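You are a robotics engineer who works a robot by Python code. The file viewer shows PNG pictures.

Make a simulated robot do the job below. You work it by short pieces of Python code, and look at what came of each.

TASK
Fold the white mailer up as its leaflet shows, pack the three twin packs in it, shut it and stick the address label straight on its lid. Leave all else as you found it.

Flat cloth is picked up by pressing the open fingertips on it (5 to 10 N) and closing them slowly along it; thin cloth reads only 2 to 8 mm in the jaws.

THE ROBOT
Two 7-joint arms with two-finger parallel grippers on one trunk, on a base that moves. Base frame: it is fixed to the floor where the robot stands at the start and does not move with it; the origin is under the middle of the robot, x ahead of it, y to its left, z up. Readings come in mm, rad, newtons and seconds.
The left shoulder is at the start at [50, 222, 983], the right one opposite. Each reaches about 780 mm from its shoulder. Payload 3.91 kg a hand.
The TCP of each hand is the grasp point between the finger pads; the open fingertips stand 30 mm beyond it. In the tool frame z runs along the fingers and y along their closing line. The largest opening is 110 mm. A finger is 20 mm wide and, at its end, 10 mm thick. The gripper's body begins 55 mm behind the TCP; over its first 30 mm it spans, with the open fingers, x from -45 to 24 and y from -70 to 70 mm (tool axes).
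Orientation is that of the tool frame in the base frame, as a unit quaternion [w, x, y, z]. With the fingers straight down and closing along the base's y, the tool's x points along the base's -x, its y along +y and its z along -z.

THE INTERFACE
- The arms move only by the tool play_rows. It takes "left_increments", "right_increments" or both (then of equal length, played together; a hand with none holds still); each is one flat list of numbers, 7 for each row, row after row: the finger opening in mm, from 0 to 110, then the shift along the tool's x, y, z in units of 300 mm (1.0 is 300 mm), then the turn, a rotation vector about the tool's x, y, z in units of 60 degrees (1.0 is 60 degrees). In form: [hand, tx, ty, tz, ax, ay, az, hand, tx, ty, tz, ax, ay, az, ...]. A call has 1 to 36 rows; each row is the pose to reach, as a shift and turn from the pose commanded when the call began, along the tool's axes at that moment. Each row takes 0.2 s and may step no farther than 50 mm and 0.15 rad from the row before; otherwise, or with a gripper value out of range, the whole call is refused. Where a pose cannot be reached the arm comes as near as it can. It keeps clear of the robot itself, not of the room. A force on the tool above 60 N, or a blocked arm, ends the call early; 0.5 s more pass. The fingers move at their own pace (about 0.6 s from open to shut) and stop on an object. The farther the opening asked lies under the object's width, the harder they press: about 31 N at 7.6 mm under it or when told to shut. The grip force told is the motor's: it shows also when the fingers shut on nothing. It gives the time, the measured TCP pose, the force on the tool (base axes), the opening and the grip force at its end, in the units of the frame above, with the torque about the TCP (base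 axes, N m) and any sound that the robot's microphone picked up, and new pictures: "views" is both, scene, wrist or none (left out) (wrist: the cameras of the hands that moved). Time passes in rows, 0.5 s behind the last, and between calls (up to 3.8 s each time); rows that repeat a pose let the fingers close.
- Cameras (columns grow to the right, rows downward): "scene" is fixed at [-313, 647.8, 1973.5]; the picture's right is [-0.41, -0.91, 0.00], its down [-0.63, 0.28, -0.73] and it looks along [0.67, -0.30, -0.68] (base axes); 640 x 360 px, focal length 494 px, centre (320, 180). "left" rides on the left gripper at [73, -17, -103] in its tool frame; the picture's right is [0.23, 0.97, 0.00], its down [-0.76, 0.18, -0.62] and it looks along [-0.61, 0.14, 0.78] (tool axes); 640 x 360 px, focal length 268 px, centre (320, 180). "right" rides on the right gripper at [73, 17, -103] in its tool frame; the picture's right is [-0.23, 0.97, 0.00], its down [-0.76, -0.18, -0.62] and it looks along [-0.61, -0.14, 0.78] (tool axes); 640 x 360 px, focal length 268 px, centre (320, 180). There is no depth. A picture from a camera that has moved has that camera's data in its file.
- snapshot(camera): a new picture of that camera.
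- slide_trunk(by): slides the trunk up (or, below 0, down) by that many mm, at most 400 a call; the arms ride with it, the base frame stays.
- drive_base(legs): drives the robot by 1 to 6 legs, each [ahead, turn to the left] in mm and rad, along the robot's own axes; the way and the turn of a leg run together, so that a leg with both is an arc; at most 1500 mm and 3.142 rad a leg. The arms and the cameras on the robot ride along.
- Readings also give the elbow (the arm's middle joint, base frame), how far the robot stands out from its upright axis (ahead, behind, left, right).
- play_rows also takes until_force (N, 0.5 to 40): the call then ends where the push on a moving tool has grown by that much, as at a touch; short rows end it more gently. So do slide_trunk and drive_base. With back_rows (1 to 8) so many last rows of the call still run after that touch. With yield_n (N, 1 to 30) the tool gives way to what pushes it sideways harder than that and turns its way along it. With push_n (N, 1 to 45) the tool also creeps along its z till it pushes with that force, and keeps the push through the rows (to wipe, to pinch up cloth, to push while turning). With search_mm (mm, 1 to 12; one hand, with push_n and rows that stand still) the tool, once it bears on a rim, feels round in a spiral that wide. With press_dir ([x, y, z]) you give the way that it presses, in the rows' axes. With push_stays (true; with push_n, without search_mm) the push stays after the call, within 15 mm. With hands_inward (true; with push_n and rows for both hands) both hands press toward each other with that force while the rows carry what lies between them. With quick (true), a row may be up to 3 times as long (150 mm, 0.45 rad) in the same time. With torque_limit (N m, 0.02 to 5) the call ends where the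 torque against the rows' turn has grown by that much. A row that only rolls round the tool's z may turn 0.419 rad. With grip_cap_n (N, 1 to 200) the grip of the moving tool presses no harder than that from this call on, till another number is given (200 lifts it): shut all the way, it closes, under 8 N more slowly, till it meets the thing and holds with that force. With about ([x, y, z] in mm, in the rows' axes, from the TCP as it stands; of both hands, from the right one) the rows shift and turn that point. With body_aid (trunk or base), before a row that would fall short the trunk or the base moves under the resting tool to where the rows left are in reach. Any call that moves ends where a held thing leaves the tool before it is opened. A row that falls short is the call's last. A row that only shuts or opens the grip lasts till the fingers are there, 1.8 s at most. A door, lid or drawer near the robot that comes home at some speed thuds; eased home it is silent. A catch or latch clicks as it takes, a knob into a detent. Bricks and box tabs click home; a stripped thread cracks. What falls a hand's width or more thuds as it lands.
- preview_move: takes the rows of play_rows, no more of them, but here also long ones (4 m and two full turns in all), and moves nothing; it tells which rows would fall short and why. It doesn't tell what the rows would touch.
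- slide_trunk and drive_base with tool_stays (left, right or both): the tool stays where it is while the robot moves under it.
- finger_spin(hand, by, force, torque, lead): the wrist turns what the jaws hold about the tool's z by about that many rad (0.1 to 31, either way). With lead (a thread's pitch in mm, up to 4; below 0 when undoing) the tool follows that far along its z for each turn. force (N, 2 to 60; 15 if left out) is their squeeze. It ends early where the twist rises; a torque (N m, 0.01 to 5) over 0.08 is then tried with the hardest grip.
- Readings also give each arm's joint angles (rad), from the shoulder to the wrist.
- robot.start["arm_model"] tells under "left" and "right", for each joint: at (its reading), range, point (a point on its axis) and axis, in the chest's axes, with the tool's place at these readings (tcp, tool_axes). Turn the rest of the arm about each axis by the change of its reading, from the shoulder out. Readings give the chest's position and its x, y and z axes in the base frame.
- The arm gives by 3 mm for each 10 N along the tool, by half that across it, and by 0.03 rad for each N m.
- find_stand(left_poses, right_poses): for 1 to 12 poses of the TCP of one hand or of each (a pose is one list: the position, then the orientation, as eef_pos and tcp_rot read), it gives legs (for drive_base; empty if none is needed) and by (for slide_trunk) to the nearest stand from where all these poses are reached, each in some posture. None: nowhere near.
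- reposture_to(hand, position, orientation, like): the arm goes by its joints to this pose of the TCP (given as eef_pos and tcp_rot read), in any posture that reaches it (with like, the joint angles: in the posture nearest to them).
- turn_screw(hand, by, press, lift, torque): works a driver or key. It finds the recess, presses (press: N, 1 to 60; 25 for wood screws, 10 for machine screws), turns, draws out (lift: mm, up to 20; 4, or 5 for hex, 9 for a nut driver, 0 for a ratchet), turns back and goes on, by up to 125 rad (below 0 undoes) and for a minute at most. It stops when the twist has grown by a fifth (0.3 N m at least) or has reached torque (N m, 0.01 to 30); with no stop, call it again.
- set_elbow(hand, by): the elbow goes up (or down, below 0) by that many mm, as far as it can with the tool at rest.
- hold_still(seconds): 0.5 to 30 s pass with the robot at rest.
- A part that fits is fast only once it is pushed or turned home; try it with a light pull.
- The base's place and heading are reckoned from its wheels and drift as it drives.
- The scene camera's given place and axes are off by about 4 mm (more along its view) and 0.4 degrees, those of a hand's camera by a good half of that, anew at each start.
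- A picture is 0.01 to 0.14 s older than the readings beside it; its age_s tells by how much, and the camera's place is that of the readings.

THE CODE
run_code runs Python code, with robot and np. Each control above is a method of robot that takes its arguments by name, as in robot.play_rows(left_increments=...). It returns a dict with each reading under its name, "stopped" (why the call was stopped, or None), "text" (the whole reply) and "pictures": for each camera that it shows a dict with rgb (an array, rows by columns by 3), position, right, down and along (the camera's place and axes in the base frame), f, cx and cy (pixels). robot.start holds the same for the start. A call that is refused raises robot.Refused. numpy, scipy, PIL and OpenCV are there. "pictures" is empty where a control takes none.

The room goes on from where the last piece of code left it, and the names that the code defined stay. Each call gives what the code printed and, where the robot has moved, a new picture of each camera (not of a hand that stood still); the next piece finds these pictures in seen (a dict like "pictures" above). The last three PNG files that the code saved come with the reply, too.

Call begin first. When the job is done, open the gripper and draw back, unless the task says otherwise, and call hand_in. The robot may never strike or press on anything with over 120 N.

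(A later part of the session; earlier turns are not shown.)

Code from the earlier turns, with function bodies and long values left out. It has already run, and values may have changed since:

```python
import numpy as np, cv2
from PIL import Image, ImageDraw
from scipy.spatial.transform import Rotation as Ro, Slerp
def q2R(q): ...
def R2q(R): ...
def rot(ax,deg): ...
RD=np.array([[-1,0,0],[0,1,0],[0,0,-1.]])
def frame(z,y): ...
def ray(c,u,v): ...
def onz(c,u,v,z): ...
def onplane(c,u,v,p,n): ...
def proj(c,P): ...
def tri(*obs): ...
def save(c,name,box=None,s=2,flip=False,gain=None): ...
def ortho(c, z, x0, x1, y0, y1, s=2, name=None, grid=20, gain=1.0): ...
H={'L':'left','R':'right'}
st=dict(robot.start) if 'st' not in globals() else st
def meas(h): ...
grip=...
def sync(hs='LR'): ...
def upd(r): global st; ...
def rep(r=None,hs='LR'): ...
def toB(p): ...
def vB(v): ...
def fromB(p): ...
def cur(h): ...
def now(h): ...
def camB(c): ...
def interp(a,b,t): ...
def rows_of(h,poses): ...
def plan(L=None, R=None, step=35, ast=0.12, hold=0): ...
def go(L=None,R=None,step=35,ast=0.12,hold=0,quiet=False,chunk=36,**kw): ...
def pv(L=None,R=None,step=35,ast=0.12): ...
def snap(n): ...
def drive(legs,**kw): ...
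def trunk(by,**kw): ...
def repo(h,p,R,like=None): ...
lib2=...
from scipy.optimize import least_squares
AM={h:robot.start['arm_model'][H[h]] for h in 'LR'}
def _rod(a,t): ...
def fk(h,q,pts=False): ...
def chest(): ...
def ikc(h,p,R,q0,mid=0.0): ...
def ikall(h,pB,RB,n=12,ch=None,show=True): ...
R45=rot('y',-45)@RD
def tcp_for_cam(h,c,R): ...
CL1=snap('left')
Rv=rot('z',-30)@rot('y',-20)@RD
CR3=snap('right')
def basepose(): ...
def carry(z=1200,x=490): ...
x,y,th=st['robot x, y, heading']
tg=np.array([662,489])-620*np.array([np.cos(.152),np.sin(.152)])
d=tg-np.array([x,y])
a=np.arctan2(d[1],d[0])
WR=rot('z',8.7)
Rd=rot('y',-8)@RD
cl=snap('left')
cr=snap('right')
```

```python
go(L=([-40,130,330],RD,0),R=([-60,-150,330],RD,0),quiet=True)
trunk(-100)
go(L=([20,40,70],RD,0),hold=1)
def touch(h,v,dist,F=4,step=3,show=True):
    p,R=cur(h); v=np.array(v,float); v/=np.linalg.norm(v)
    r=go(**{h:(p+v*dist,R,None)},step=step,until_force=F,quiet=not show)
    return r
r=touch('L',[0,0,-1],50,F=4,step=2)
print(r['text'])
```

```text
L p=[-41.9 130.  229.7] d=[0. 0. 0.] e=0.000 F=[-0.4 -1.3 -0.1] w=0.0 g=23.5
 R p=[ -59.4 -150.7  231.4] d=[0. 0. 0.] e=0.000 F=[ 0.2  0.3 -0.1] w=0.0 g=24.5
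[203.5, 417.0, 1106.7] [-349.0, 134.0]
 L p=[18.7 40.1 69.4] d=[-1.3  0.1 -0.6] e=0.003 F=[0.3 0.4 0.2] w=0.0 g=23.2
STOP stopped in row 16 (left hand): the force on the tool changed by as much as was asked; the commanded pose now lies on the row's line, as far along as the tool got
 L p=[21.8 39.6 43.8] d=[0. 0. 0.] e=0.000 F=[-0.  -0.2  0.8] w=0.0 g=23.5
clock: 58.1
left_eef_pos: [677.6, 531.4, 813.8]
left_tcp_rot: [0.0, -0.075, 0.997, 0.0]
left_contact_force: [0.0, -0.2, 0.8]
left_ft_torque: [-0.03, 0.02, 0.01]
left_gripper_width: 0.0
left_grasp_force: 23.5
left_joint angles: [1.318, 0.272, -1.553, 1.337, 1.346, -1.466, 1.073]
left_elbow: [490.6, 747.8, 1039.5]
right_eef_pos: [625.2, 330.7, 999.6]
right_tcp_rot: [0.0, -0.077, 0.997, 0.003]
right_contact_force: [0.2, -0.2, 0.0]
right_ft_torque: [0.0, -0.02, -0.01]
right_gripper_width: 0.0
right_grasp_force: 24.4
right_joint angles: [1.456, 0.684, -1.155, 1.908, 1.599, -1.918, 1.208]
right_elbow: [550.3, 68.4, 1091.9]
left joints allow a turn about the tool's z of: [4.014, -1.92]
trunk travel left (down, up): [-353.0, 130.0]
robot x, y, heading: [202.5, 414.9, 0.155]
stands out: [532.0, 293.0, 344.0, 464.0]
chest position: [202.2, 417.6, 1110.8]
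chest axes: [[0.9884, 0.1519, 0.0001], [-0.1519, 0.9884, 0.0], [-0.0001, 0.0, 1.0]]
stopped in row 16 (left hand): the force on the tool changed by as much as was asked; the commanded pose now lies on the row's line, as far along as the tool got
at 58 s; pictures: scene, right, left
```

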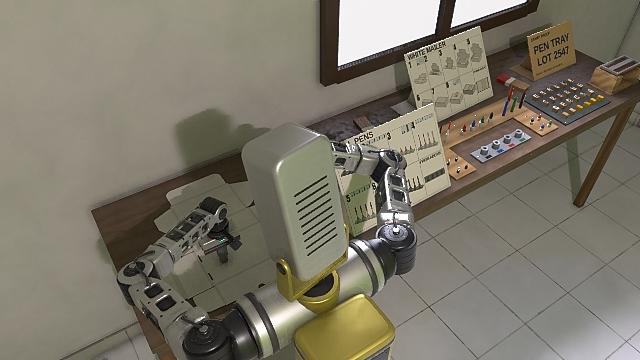

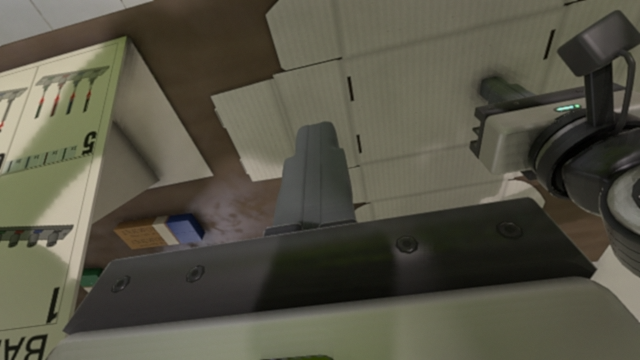

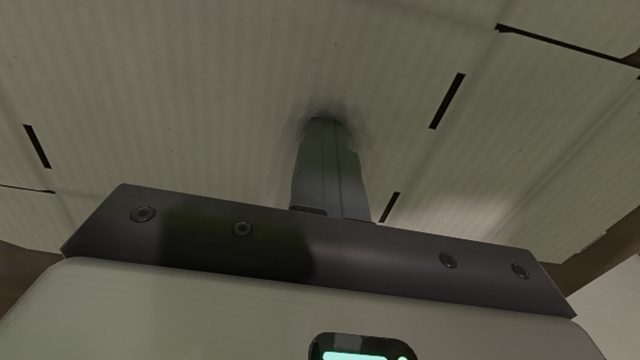

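```python
def still(h='L',t=0.6):
    r=upd(robot.hold_still(seconds=t)); return vB(r[H[h]+'_contact_force'])
p,R=cur('L')
for dz in (-1,-2,-3,0,2):
    go(L=(p+[0,0,dz],None,None),hold=2)
go(L=([22,40,80],RD,0),quiet=True)
go(L=([170,240,80],RD,0),quiet=True)
go(L=([170,240,52],RD,0),hold=1)
r=touch('L',[0,0,-1],20,F=4,step=2)
p,R=cur('L')
for dz in (-1,-2,-3,0,2):
    go(L=(p+[0,0,dz],None,None),hold=2)
go(L=([170,240,80],RD,0),quiet=True)
```

```text
L p=[19.  39.3 43.1] d=[-2.9 -0.3  0.3] e=0.002 F=[ 2.1 -1.   2.4] w=0.0 g=24.1
 L p=[19.  39.3 43.1] d=[-2.9 -0.3  1.3] e=0.003 F=[ 0.4 -0.2  4.6] w=0.0 g=23.7
 L p=[19.  39.3 43. ] d=[-2.9 -0.3  2.2] e=0.002 F=[0.1 0.7 6. ] w=0.0 g=24.3
 L p=[21.  39.8 43.7] d=[-0.9  0.2 -0.1] e=0.003 F=[-0.7  1.7  2.1] w=0.0 g=23.9
 L p=[19.9 39.3 44.8] d=[-2.  -0.2 -1. ] e=0.003 F=[-0.1  0.6  0. ] w=0.0 g=23.2
 L p=[165.6 238.9  74.8] d=[0. 0. 0.] e=0.000 F=[-0.2 -0.2 -0.9] w=0.0 g=23.8
 L p=[163.8 239.9  62.1] d=[0. 0. 0.] e=0.000 F=[-0.7  0.3  0.2] w=0.0 g=23.9
 L p=[163.  240.3  62.5] d=[-0.7  0.4  1.4] e=0.000 F=[ 0.4 -0.1  0.5] w=0.0 g=24.3
 L p=[163.  240.4  62.5] d=[-0.7  0.5  2.4] e=0.000 F=[-0.3  0.9  0.1] w=0.0 g=24.3
 L p=[163.3 238.8  59.7] d=[-0.5 -1.   0.6] e=0.000 F=[-0.3 -1.  -0.1] w=0.0 g=23.8
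 L p=[162.8 239.3  64.4] d=[-1.  -0.6  2.3] e=0.002 F=[ 0.  -0.5 -0.4] w=0.0 g=23.8
 L p=[163.9 239.7  63.2] d=[ 0.2 -0.2 -0.9] e=0.000 F=[-0.6 -0.3 -0.4] w=0.0 g=23.7
at 72 s; pictures: scene, left
```

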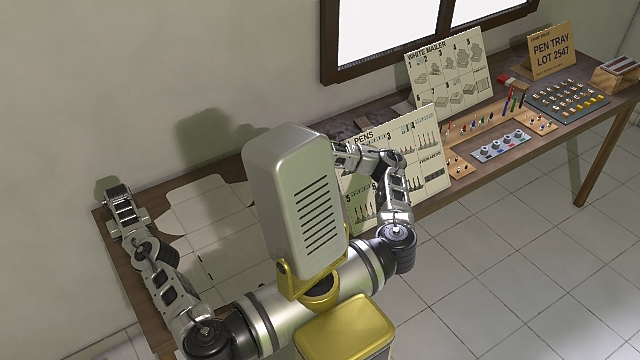

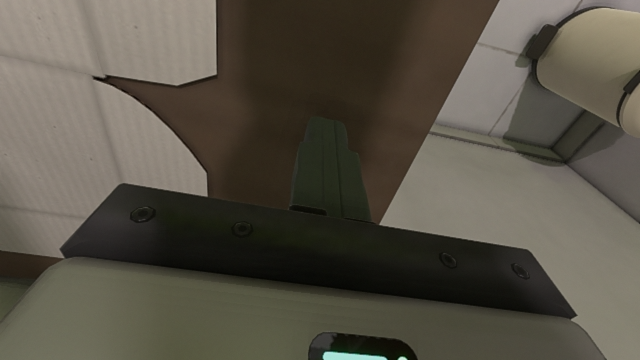

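```python
lib2=lib2.replace("        if r.get('stopped'): print('STOP',r['stopped'])","        if r.get('stopped'): print('STOP',r['stopped'][:110])\n        for l in t.split('\\n'):\n            if 'out of reach' in l: print('  !!',l[:250])")
lib2+='''
def touch(h,v,dist,F=4,step=2,show=True):
    p,R=cur(h); v=np.array(v,float); v/=np.linalg.norm(v)
    return go(**{h:(p+v*dist,R,None)},step=step,until_force=F,quiet=not show)
def still(h='L',t=0.6):
    r=upd(robot.hold_still(seconds=t)); return vB(r[H[h]+'_contact_force'])
'''
open('lib2.py','w').write(lib2); exec(lib2)
def probe(h,x,y,z0,zs):
    go(**{h:([x,y,z0+25],RD,0)},quiet=True); go(**{h:([x,y,z0],RD,0)},quiet=True)
    out=[]
    for z in zs:
        go(**{h:([x,y,z],RD,0)},hold=3,quiet=True); out.append((z,round(now(h)[0][2],1),round(vB(st[H[h]+'_contact_force'])[2],1)))
        if out[-1][2]>9: break
    go(**{h:([x,y,z0+25],RD,0)},quiet=True); print(h,x,y,[tuple(float(a) for a in o) for o in out])
go(L=([100,240,90],RD,0))
probe('L',-90,240,50,[45,43,42,41,40,39,38,37,36])
probe('L',-90,60,50,[45,43,42,41,40,39,38,37,36])
probe('L',-90,240,50,[42,41,40,39,38,37,36])
probe('L',30,0,50,[43,42,41,40,39,38,37,36])
```

```text
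L p=[ 99.1 242.   89.8] d=[-0.9  2.  -0.2] e=0.003 F=[-0.   1.   0.8] w=0.0 g=23.8
L -90 240 [(45.0, 47.0, -0.3), (43.0, 45.5, -1.2), (42.0, 42.3, -0.3), (41.0, 43.6, -0.2), (40.0, 42.1, -0.8), (39.0, 41.2, -0.7), (38.0, 39.6, 1.0), (37.0, 39.6, 1.9), (36.0, 39.6, 3.8)]
L -90 60 [(45.0, 46.7, 0.4), (43.0, 44.5, 0.1), (42.0, 42.9, 0.4), (41.0, 44.0, 1.7), (40.0, 44.0, 2.6), (39.0, 43.9, 4.8), (38.0, 43.9, 5.8), (37.0, 43.9, 10.9)]
L -90 240 [(42.0, 43.1, 0.0), (41.0, 43.6, 0.5), (40.0, 41.2, -0.4), (39.0, 40.7, -0.4), (38.0, 40.5, 2.0), (37.0, 40.5, 4.9), (36.0, 40.5, 4.1)]
L 30 0 [(43.0, 44.2, -0.1), (42.0, 42.8, 0.3), (41.0, 42.4, 1.3), (40.0, 42.4, 1.8), (39.0, 42.4, 4.5), (38.0, 42.3, 6.8), (37.0, 42.3, 7.6), (36.0, 42.3, 9.5)]
at 115 s; pictures: scene, left
```

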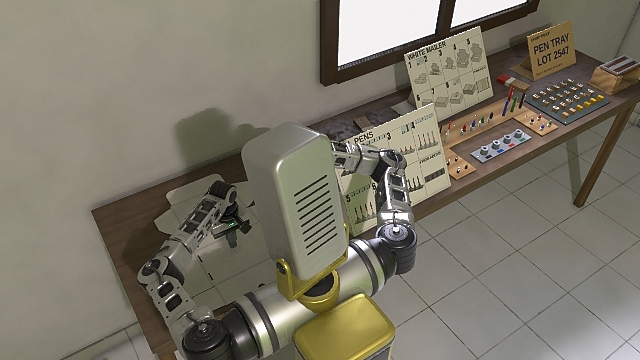

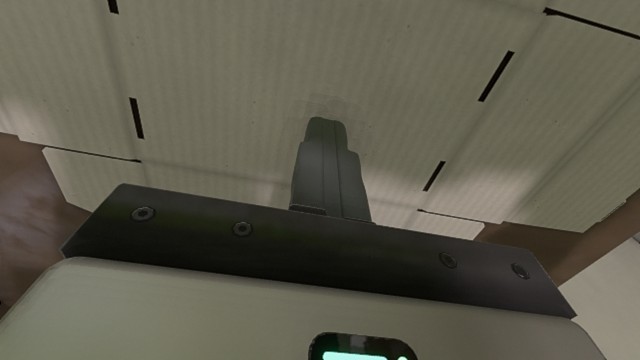

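```python
WO=np.array([662,489,780.])
lib2=lib2.replace("        if bad or 'push_n' in kw or 'yield_n' in kw: sync(''.join(out))","""        if bad or 'push_n' in kw or 'yield_n' in kw: sync(''.join(out))
        elif filt:
            for h in out:
                if np.linalg.norm(st[H[h]+'_contact_force'])<1.8:
                    m=meas(h)
                    if np.linalg.norm(m[0]-cmd[h][0])<5: cmd[h]=interp(cmd[h],m,0.3)""").replace("quiet=False,chunk=36,","quiet=False,chunk=36,filt=True,")
open('lib2.py','w').write(lib2); exec(lib2)
def snapx(h):
    c=snap(H[h]); c['tool']=now(h); return c
views={'L':[],'R':[]}
def lookpose(h,tgt,dist,yaw,pitch,roll=0):
    # put the target some 20 deg from tool z towards -x
    R=rot('z',yaw)@rot('y',-pitch)@rot('x',roll)@RD
    d=R@np.array([-0.27,0.04 if h=='L' else -0.04,0.96]); 
    return tcp_for_cam(h,np.array(tgt)-d*dist,R),R
go(R=([-100,-230,300],RD,110),L=([0,60,160],RD,110))
for yaw,pitch,dist,tx in [(0,0,330,20),(0,25,330,20),(-35,10,300,20),(-70,5,330,20),(-20,-10,280,0),(15,15,260,0),(-10,35,300,20),(-45,25,360,20)]:
    p,R=lookpose('L',[tx,-9,3],dist,yaw,pitch)
    r=go(L=(p,R,110),hold=1,quiet=True); views['L'].append(snapx('L'))
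go(L=([-100,260,250],RD,110))
for yaw,pitch,dist,tx in [(0,0,330,20),(0,25,330,20),(35,10,300,20),(70,5,330,20),(20,-10,280,0),(-15,15,260,0),(10,35,300,20),(45,25,360,20)]:
    p,R=lookpose('R',[tx,-9,3],dist,yaw,pitch)
    r=go(R=(p,R,110),hold=1,quiet=True); views['R'].append(snapx('R'))
def sheet(ims,name,n=4,s=1):
    ims=[i['rgb'] if isinstance(i,dict) else i for i in ims]
    while len(ims)%n: ims.append(np.zeros_like(ims[0]))
    A=np.vstack([np.hstack(ims[i:i+n]) for i in range(0,len(ims),n)]); save(A,name,s=s)
sheet(views['L']+views['R'],'a.png',4,0.75)
```

```text
L p=[  0.2  60.9 160.5] d=[0.1 0.6 0.4] e=0.003 F=[ 0.2 -0.7 -0.1] w=110.0 g=0.0
 R p=[-100.8 -229.9  300.4] d=[-0.6  0.1  0.3] e=0.005 F=[ 0.4 -0.4  0.1] w=110.0 g=0.1
 L p=[-99.3 260.2 250.2] d=[0.5 0.1 0.1] e=0.004 F=[ 0.4 -0.8 -0.3] w=110.0 g=0.0
at 145 s; pictures: scene, right, left, a.png
```

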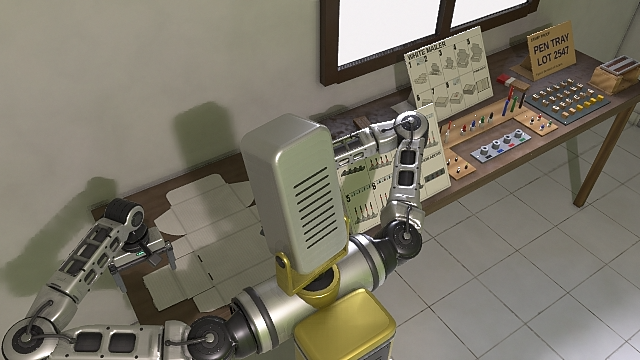

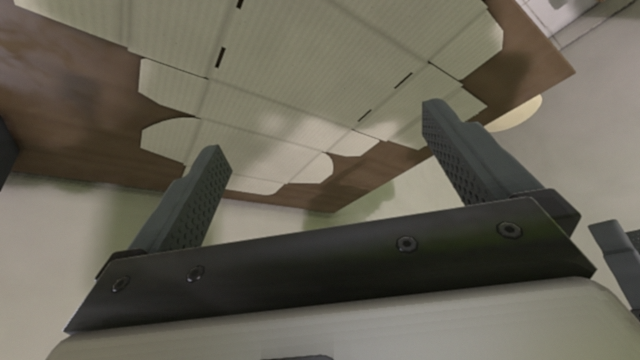

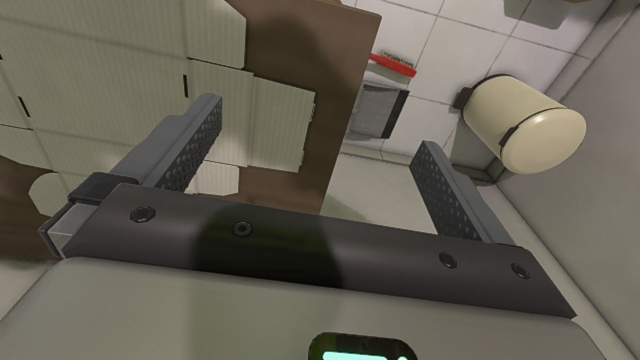

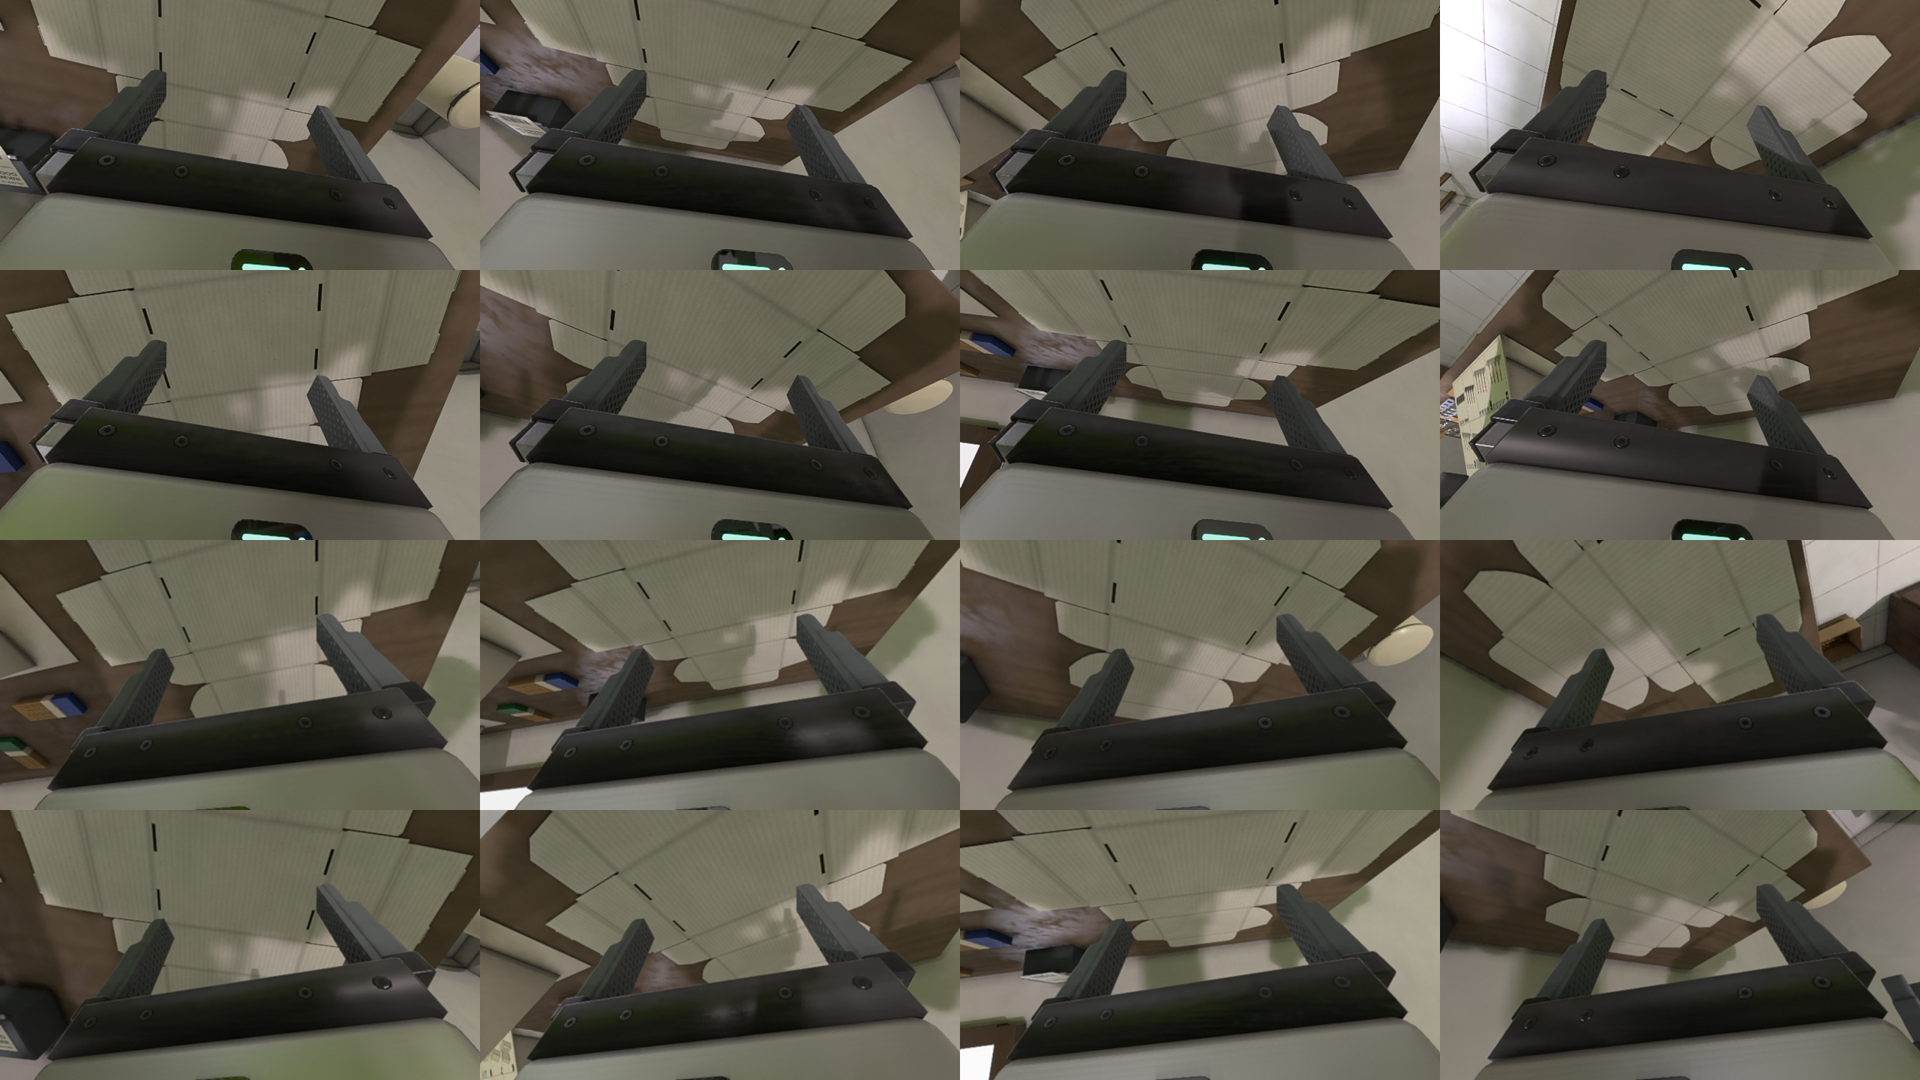

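```python
slots0=np.array([[66,100,3],[-12,100,3],[66,-119,3],[-12,-119,3.]])
def findslot(c,P):
    s=4; x0,x1,y0,y1=P[0]-27,P[0]+27,P[1]-10,P[1]+10
    uv=proj(c,np.array([[x0,y0,3],[x0,y1,3],[x1,y0,3],[x1,y1,3]]))
    im=ortho(c,3,x0,x1,y0,y1,s=s,grid=0).astype(float).mean(2)
    bg=np.percentile(im,70); w=np.clip((bg*0.8-im)/bg,0,1)
    m=(w>0.1).astype(np.uint8); n,lab,stt,cen=cv2.connectedComponentsWithStats(m)
    if n<2: return None
    k=1+stt[1:,4].argmax(); x,y,ww,hh,a=stt[k]
    if not(26*s<hh<35*s and ww<7.5*s) or y==0 or y+hh>=im.shape[0] or x==0 or x+ww>=im.shape[1]: return None
    w=w*(lab==k); ii,jj=np.indices(w.shape)
    X=x1-((w*ii).sum()/w.sum()+.5)/s; Y=y1-((w*jj).sum()/w.sum()+.5)/s
    e=proj(c,np.array([[X-17,Y,3],[X+17,Y,3]]))
    if e.min()<0 or e[:,0].max()>640: return None
    return np.array([X,Y,3.])
obs=[]
for h in 'LR':
    for i,c in enumerate(views[h]):
        o=[]
        for k,P in enumerate(slots0):
            f=findslot(c,P)
            if f is not None: obs.append((h,i,k,proj(c,f))); o.append((k,np.round(f[:2],1).tolist()))
        print(h,i,o)
def corr(c,x):
    C=np.column_stack([c['right'],c['down'],c['along']]); d=dict(c)
    d['position']=c['position']+C@x[:3]; C2=C@Ro.from_rotvec(x[3:6]).as_matrix()
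    d['right'],d['down'],d['along']=C2.T; return d
def res(x):
    out=[]; Ps=np.column_stack([x[12:20].reshape(4,2),np.full(4,3.)])
    for h,i,k,uv in obs:
        c=corr(views[h][i],x[:6] if h=='L' else x[6:12]); out+=list((proj(c,Ps[k])-uv)/0.8)
    out+=list(x[0:3]/2.5)+list(x[3:6]/0.005)+list(x[6:9]/2.5)+list(x[9:12]/0.005)
    return np.array(out)
x0=np.r_[np.zeros(12),slots0[:,:2].ravel()]
s=least_squares(res,x0,loss='soft_l1'); x=s.x
print(np.std(res(x0)[:-12])*.8,np.std(res(x)[:-12])*.8)
print(x[:3],np.degrees(x[3:6]).round(2).tolist(),x[6:9],np.degrees(x[9:12]).round(2).tolist()); print(x[12:].reshape(4,2))
CAL={'left':x[:6],'right':x[6:12]}; slots=x[12:].reshape(4,2)
```

```text
L 0 [(0, [65.3, 98.5]), (1, [-12.2, 98.2])]
L 1 [(0, [64.5, 99.3]), (1, [-13.0, 99.0]), (2, [65.2, -118.4])]
code20:7: RuntimeWarning: divide by zero encountered in divide
  bg=np.percentile(im,70); w=np.clip((bg*0.8-im)/bg,0,1)
code20:7: RuntimeWarning: invalid value encountered in divide
  bg=np.percentile(im,70); w=np.clip((bg*0.8-im)/bg,0,1)
L 2 [(0, [68.1, 97.9]), (2, [68.4, -119.9]), (3, [-9.6, -119.7])]
L 3 [(2, [68.3, -119.6]), (3, [-9.8, -119.5])]
L 4 [(0, [65.3, 98.0]), (1, [-12.6, 97.9]), (3, [-12.3, -119.6])]
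L 5 [(0, [63.7, 98.0]), (1, [-13.1, 97.8]), (2, [64.9, -118.5])]
L 6 [(0, [64.5, 98.1]), (1, [-13.0, 98.1]), (2, [64.8, -118.7]), (3, [-12.9, -118.9])]
L 7 [(0, [65.8, 99.0]), (2, [66.1, -117.1]), (3, [-11.5, -117.2])]
R 0 [(0, [69.8, 99.6]), (2, [68.9, -120.7]), (3, [-10.0, -120.5])]
R 1 [(0, [67.0, 97.8]), (2, [65.9, -121.5]), (3, [-12.5, -121.5])]
R 2 [(0, [70.0, 98.7]), (1, [-8.7, 98.8]), (2, [69.8, -121.1])]
R 3 [(0, [69.8, 99.9]), (1, [-9.1, 100.0])]
R 4 [(1, [-10.3, 98.5]), (2, [68.0, -122.0]), (3, [-11.0, -121.8])]
R 5 [(0, [69.0, 98.9]), (2, [67.7, -121.4]), (3, [-11.1, -121.3])]
R 6 [(0, [69.1, 98.2]), (1, [-9.5, 98.5]), (2, [67.8, -122.0]), (3, [-10.5, -121.8])]
R 7 [(0, [69.9, 98.7]), (1, [-9.3, 98.9]), (2, [69.8, -121.7])]
1.6100565862394765 0.6468966077849988
[-0.5  2.6 -2.4] [0.02, -0.08, 0.04] [ 0.1  0.2 -0.6] [0.1, 0.16, -0.17]
[[  67.9   99.1]
 [ -11.    99.1]
 [  68.2 -121.1]
 [ -10.9 -121.5]]
at 145 s; pictures: none, as the robot has not moved
```

```python
ctr=np.array([*slots.mean(0),0]); 
allv=[]
for h in 'LR':
    for c in views[h]:
        c2=corr(c,CAL[H[h]]); c2['position']=c2['position']-ctr; c2['h']=h; allv.append(c2)
WO=fromB(ctr); print(WO)
lib4='''
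def snap(n):
    r=robot.snapshot(camera=n); c=camB(r['pictures'][n])
    return corr(c,CAL[n]) if n in CAL else c
def sheet(ims,name,n=4,s=1):
    ims=[i['rgb'] if isinstance(i,dict) else i for i in ims]
    while len(ims)%n: ims.append(np.zeros_like(ims[0]))
    A=np.vstack([np.hstack(ims[i:i+n]) for i in range(0,len(ims),n)]); save(A,name,s=s)
'''
exec(lib4)
def handmask(h):
    m=np.ones((360,640),np.uint8)
    if h=='L': poly=[(0,200),(60,165),(115,160),(195,85),(228,90),(228,140),(200,185),(425,215),(402,165),(420,132),(445,135),(540,235),(640,300),(640,360),(0,360)]
    else: poly=[(0,330),(90,240),(200,138),(225,138),(240,170),(210,235),(450,195),(415,135),(415,92),(445,92),(560,180),(640,230),(640,360),(0,360)]
    cv2.fillPoly(m,[np.array(poly)],0); m[:2]=0;m[:,:2]=0;m[:,-2:]=0; return m
stack=[]
for c in allv:
    im=ortho(c,3,-200,400,-320,360,s=2.4,grid=0).astype(float)
    cm=dict(c); cm['rgb']=np.dstack([handmask(c['h'])*255]*3); mk=ortho(cm,3,-200,400,-320,360,s=2.4,grid=0)[...,0]>250
    im[~mk]=np.nan; stack.append(im.astype(np.float32))
import warnings; warnings.simplefilter('ignore')
M=np.nan_to_num(np.nanmedian(np.array(stack),0))
def gridim(M,x0,x1,y0,y1,s,name,grid=20):
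    I=Image.fromarray(np.clip(M,0,255).astype(np.uint8)); d=ImageDraw.Draw(I,'RGBA'); W,Hh=I.size
    for x in range(int(np.ceil(x0/grid)*grid),int(x1)+1,grid):
        d.line([(0,(x1-x)*s),(W,(x1-x)*s)],fill=(0,255,255,45)); d.text((2,(x1-x)*s-10),str(x),fill=(255,255,0,255))
    for y in range(int(np.ceil(y0/grid)*grid),int(y1)+1,grid):
        d.line([((y1-y)*s,0),((y1-y)*s,Hh)],fill=(0,255,255,45)); d.text(((y1-y)*s+1,2),str(y),fill=(255,255,0,255))
    I.save(name)
gridim((M-30)*1.8,-200,400,-320,360,2.4,'a.png')
```

```text
[691.9 482.4 780. ]
at 145 s; pictures: a.png
```

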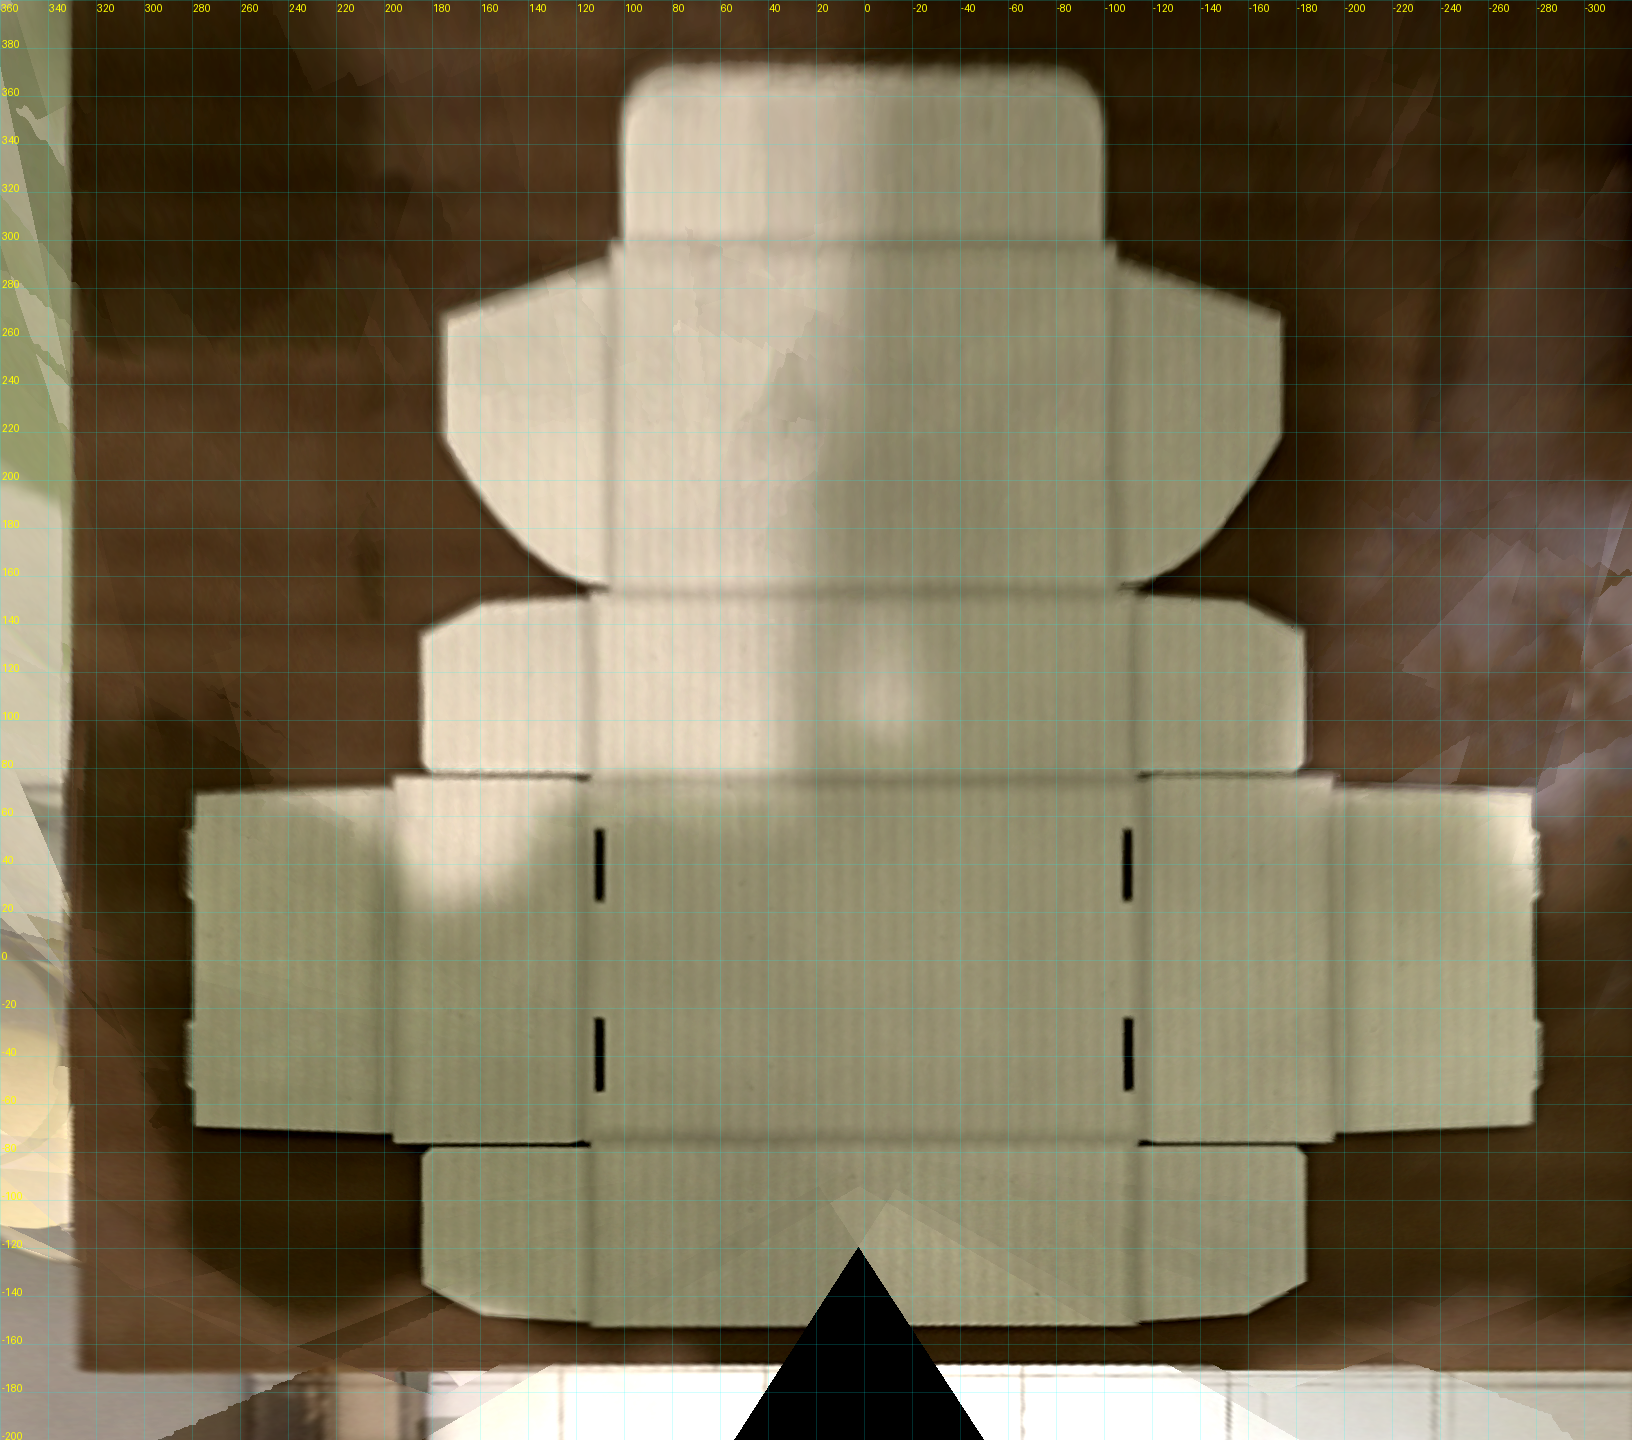

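```python
go(L=([0,140,120],RD,0),R=([0,-140,120],RD,0))
go(L=([0,140,42],RD,0),R=([0,-140,42],RD,0),hold=1)
go(L=([0,140,37],RD,0),R=([0,-140,37],RD,0),hold=1,quiet=True)
go(L=([0,140,30],RD,0),R=([0,-140,30],RD,0),step=2,hold=3)
go(L=([-30,140,30],RD,0),R=([-30,-140,30],RD,0),step=5,hold=2)
```

```text
L p=[ -2.7 139.6 120.4] d=[-1.9 -0.3  0.3] e=0.000 F=[ 0.5  0.1 -0.4] w=0.2 g=23.6
 R p=[  -1.3 -139.6  118.2] d=[-0.9  0.3 -1.3] e=0.005 F=[ 0.5 -0.4  0. ] w=0.0 g=23.8
 L p=[  0.6 140.9  40.5] d=[ 0.4  0.6 -1. ] e=0.002 F=[-0.2  0.9  0.1] w=0.2 g=24.1
 R p=[  -0.6 -139.4   42.1] d=[-0.4  0.4  0.1] e=0.003 F=[-0.  -0.1  0.4] w=0.0 g=23.9
 L p=[ -0.8 139.9  32.6] d=[-0.8 -0.1  2.6] e=0.006 F=[-0.   0.5  3.4] w=0.2 g=24.6
 R p=[   0.7 -139.9   31.6] d=[0.7 0.1 1.6] e=0.005 F=[0.  0.2 6.4] w=0.0 g=24.0
 L p=[-29.4 139.9  32.9] d=[ 0.6 -0.1  2.9] e=0.004 F=[1.2 0.6 5.6] w=0.2 g=24.1
 R p=[ -28.1 -140.8   31.8] d=[ 1.9 -0.8  1.8] e=0.005 F=[ 3.1 -0.4  6.2] w=0.0 g=24.5
at 152 s; pictures: scene, right, left
```

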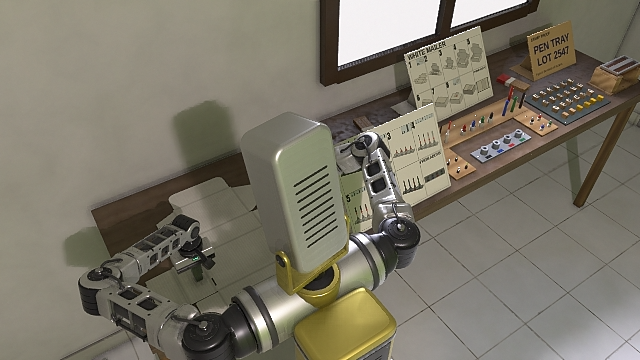

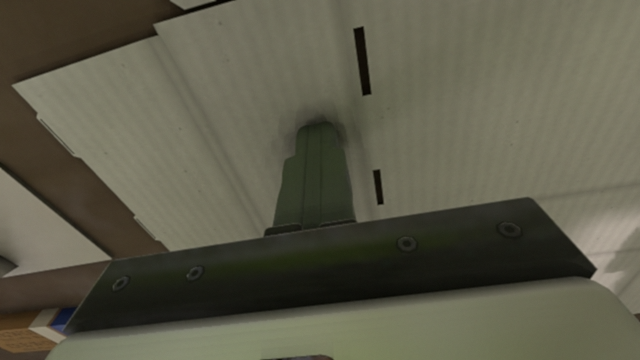

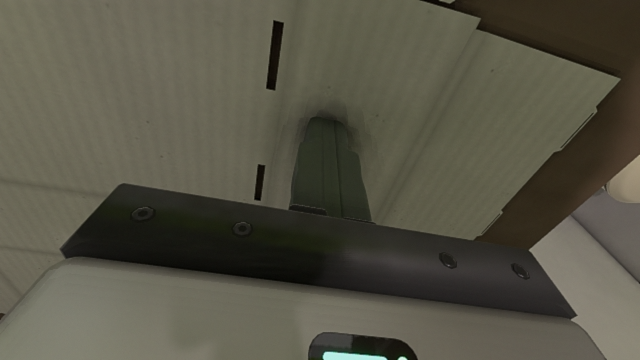

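```python
go(L=([-70,180,30],RD,0),R=([-70,-100,30],RD,0),step=6,hold=2)
go(L=([-70,180,60],RD,0),R=([-70,-100,60],RD,0),step=10,quiet=True)
go(L=([-50,200,170],RD,110),R=([-50,-100,170],RD,110),hold=1)
cl=snap('left'); cr=snap('right')
SL=np.array([[39.5,110.2],[-39.5,110.2],[39.5,-110.2],[-39.5,-110.2]])
BX=np.array([-70,40,0.])  # box pose in work frame: x,y,deg
def b2w(p,bx=None):
    bx=BX if bx is None else bx
    return rot('z',bx[2])@np.array(p,float)+np.array([bx[0],bx[1],0])
def locate(cams,upd_=True):
    global BX
    A=[];B=[]
    for c in cams:
        for s_ in SL:
            f=findslot(c,b2w([*s_,3]))
            if f is not None: A.append(s_);B.append(f[:2])
    A=np.array(A);B=np.array(B)
    if len(A)<2: print('few',A,B); return
    f=lambda x:(np.array([b2w([*a,0],x)[:2] for a in A])-B).ravel()
    s=least_squares(f,BX); print('box',s.x.round(2).tolist(),'n',len(A),'res',np.abs(s.fun).max().round(1))
    if upd_: BX=s.x
locate([cl,cr])
ortho(cr,3,-260,330,-420,260,s=1.6,name='a.png')
```

```text
L p=[-69.9 179.7  32.6] d=[ 0.1 -0.3  2.6] e=0.004 F=[ 0.8 -0.   2.8] w=0.2 g=24.4
 R p=[ -70.2 -100.8   33.2] d=[-0.2 -0.8  3.2] e=0.006 F=[ 1.7 -2.6  6.7] w=0.0 g=23.9
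 L p=[-50.5 198.4 170.3] d=[-0.3 -1.1  0.2] e=0.002 F=[ 0.4  1.3 -0.3] w=109.9 g=0.1
 R p=[-48.1 -99.2 170.6] d=[1.4 0.5 0.4] e=0.000 F=[-0.1  0.   0.4] w=109.2 g=0.0
few [] []
at 157 s; pictures: scene, right, left, a.png
```

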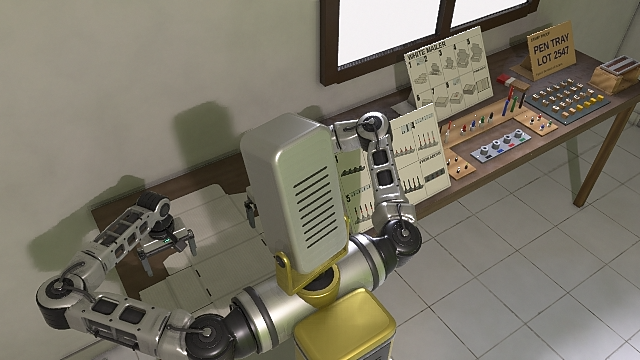

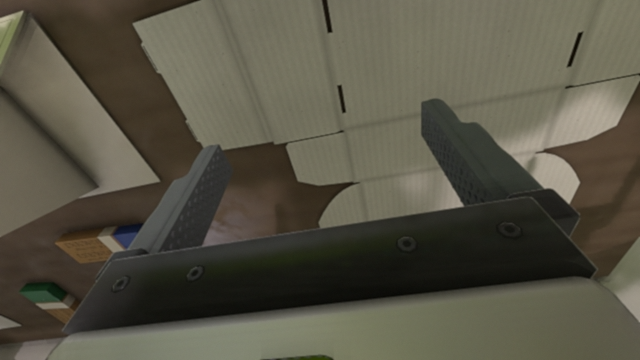

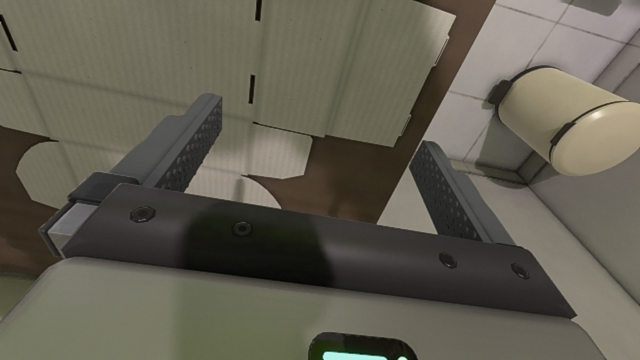

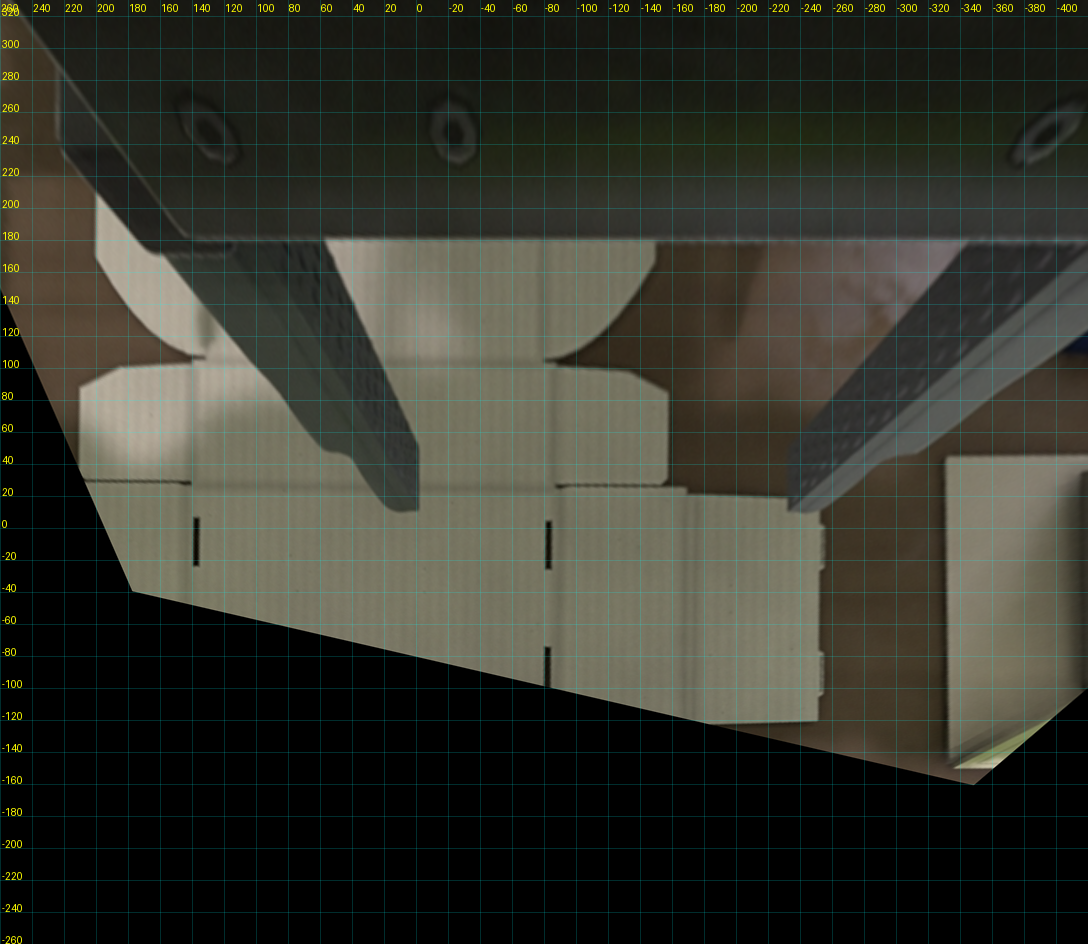

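```python
BX=np.array([-49,27,-0.4]); locate([cl,cr])
Rs=frame([0.35,0.85,-0.4],[1,0,0]); 
if Rs[2,0]>0: Rs=Rs@rot('z',180)
print(Rs)
go(L=([0,150,170],rot('z',-65)@RD,40),quiet=True)
pv(R=([-60,-20,150],Rs,110))
```

```text
box [-49.18, 27.06, -0.58] n 3 res 1.1
[[ 0.  -0.9  0.3]
 [-0.4  0.3  0.8]
 [-0.9 -0.1 -0.4]]
15 rows: every row is in reach
at 159 s; pictures: scene, left
```

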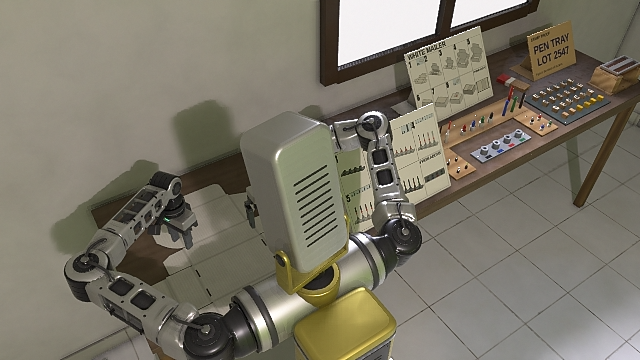

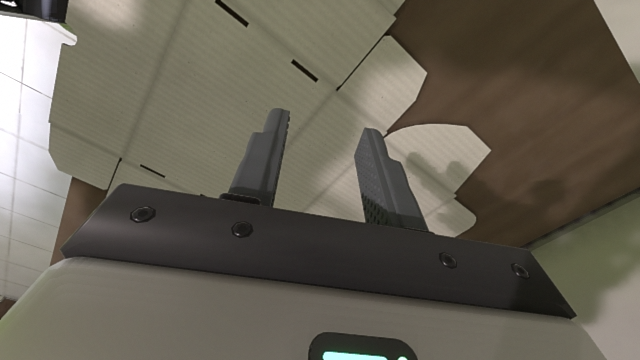

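```python
lib5 = r'''
def toT(p): return (np.array(p)-TO)@TR
def handpts(h,w):
    P=[]
    for s in (-1,1):
        for z,t in ((30,10),(10,10),(5,15),(-25,17),(-55,19)):
            for x in (-10,10):
                for y in (w/2,w/2+t): P.append((x,s*y,z,0))
    for z in (-55,-85,-120):
        for x in (-45,24):
            for y in (-70,-35,0,35,70): P.append((x,y,z,0))
    cy=-17 if h=='L' else 17
    P+=[(80,cy,-112,30),(50,cy*.6,-130,18),(0,0,-135,45),(0,0,-190,52)]
    return np.array(P,float)
def armpts(h,q,w,ch=None):
    cp,cR=ch or chest(); p,R,J=fk(h,q,True)
    hp=handpts(h,w); A=np.column_stack([hp[:,:3]@R.T+p,hp[:,3]])
    L=[]
    for a,b,r in ((J[1],J[3],58),(J[3],J[5],46)):
        for t in np.linspace(0,1,7): L.append([*(a+(b-a)*t),r])
    L.append([*J[3],66])
    A=np.vstack([A,L]); A[:,:3]=A[:,:3]@cR.T+cp
    return A,len(hp)
def dbox(P,lo,hi):
    d=np.maximum(np.array(lo)-P,P-np.array(hi)); return np.linalg.norm(np.maximum(d,0),axis=1)+np.minimum(d.max(1),0)
def dcard(P):
    poly=np.array([(-150,0),(-12,270),(0,270),(45,0)],np.float32)
    d2=-np.array([cv2.pointPolygonTest(poly,(float(a),float(b)),True) for a,b in P[:,[0,2]]])
    dy=np.maximum(P[:,1]-(-331),-755-P[:,1]); d=np.column_stack([d2,dy])
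    return np.linalg.norm(np.maximum(d,0),axis=1)+np.minimum(d.max(1),0)
OBS={'table':([-170,-2000,-70],[440,328,0]),'disp':([205,-450,0],[365,-305,80]),'wall':([440,-3000,-800],[900,3000,2000])}
def clear(h,q,w,ch=None):
    A,n=armpts(h,q,w,ch); P=toT(A[:,:3]); o={}
    o['card']=(dcard(P)-A[:,3]).min()
    for k,(lo,hi) in OBS.items():
        d=dbox(P,lo,hi)-A[:,3]
        if k=='table': o['tableF']=d[:40].min(); o['table']=d[40:].min()
        else: o[k]=d.min()
    return o,A
def chk(L=None,R=None,step=35,ast=0.12,q0=None,verbose=False):
    out=plan(L,R,step,ast); n=len(next(iter(out.values()))); cp,cR=chest()
    q={h:np.array(st[H[h]+'_joint angles']) for h in 'LR'}; w=dict(grip); mins={}
    def mn(k,v,i):
        if k not in mins or v<mins[k][0]: mins[k]=(round(float(v),2 if 'mg' in k else 0),i)
    for i in range(n):
        A={}
        for h in 'LR':
            if h in out:
                p,Rr,w[h]=out[h][i]; q[h],e,ea=ikc(h,cR.T@(p-cp),cR.T@Rr,q[h],mid=0.004)
                mn(h+'ik',-e-ea*100,i); m=AM[h]['range']; mn(h+'mg',np.minimum(q[h]-m[:,0],m[:,1]-q[h]).min(),i)
            o,A[h]=clear(h,q[h],w[h])
            if h in out:
                for k,v in o.items(): mn(h+k,v,i)
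        D=np.linalg.norm(A['L'][:,None,:3]-A['R'][None,:,:3],axis=2)-A['L'][:,3][:,None]-A['R'][:,3][None]
        mn('LR',D.min(),i)
    print(n,'rows',{k:v for k,v in mins.items() if (v[0]<60 and 'ik' not in k) or v[0]<-1})
    for h in out: print('  q',h,np.round(q[h],2).tolist())
    return mins
def actual():
    for h in 'LR':
        o,_=clear(h,st[H[h]+'_joint angles'],grip[h]); print(h,{k:round(float(v)) for k,v in o.items() if v<100},st[H[h]+'_joint angles'],'elbow',toT(st[H[h]+'_elbow']))
'''
TO=WO.copy(); TR=WR.copy()
open('lib5.py','w').write(lib5); exec(lib5)
actual()
chk(R=([-60,-20,150],Rs,110));
```

```text
L {} [1.639, 0.562, -1.648, 1.518, 1.634, -1.534, -0.185] elbow [-184.   370.4  372.5]
R {} [1.923, 0.504, -2.007, 1.728, 1.847, -1.276, 1.117] elbow [-187.9 -339.4  442.9]
15 rows {'Rmg': (0.38, 10)}
  q R [1.48, 0.86, -1.93, 2.03, 0.78, -0.07, 0.39]
at 159 s; pictures: none, as the robot has not moved
```

```python
go(R=([-60,-20,150],Rs,110),hold=1); actual()
c1=snap('right'); t1=now('L')
go(L=([30,150,130],rot('z',-20)@RD,40),hold=1)
c2=snap('right'); t2=now('L')
def planeview(c,o,ex,ey,r,s,name=None):
    # image right=ex, down=ey ; r=(x0,x1,y0,y1)
    X=r[0]+(np.arange(int((r[1]-r[0])*s))+.5)/s; Y=r[2]+(np.arange(int((r[3]-r[2])*s))+.5)/s
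    XX,YY=np.meshgrid(X,Y); P=np.array(o)+XX[...,None]*np.array(ex)+YY[...,None]*np.array(ey)
    uv=proj(c,P).astype(np.float32)-.5; im=cv2.remap(c['rgb'],uv[...,0],uv[...,1],cv2.INTER_CUBIC)
    I=Image.fromarray(np.clip(im*1.4,0,255).astype(np.uint8)); d=ImageDraw.Draw(I,'RGBA')
    for x in range(int(np.ceil(r[0]/10)*10),int(r[1]),10): d.line([((x-r[0])*s,0),((x-r[0])*s,I.height)],fill=(0,255,255,50)); d.text(((x-r[0])*s+1,2),str(x),fill=(255,255,0,255))
    for y in range(int(np.ceil(r[2]/10)*10),int(r[3]),10): d.line([(0,(y-r[2])*s),(I.width,(y-r[2])*s)],fill=(0,255,255,50)); d.text((2,(y-r[2])*s-10),str(y),fill=(255,255,0,255))
    if name: I.save(name)
    return np.array(I)
save(c1,'a.png',s=2.5,flip=True,gain=1.3); save(c2,'b.png',s=2.5,flip=True,gain=1.3)
planeview(c1,t1[0]-10*t1[1][:,0],t1[1][:,1],t1[1][:,2],(-90,90,-110,40),7,'c.png');
```

```text
R p=[-61.3 -19.4 148.9] d=[-0.9  0.4 -0.8] e=0.005 F=[-0.1  0.1 -0.5] w=109.2 g=0.0
L {} [1.681, 0.56, -1.691, 1.517, 1.67, -1.513, -0.187] elbow [-183.8  373.5  371.3]
R {'card': 100, 'table': 88} [1.536, 0.855, -1.976, 2.033, 0.572, -0.052, 0.625] elbow [-235.  -423.1  336.2]
 L p=[ 30.6 149.6 130.6] d=[ 0.4 -0.2  0.4] e=0.002 F=[-0.1  0.5  0.4] w=40.0 g=0.1
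at 164 s; pictures: scene, right, left, a.png, b.png, c.png
```

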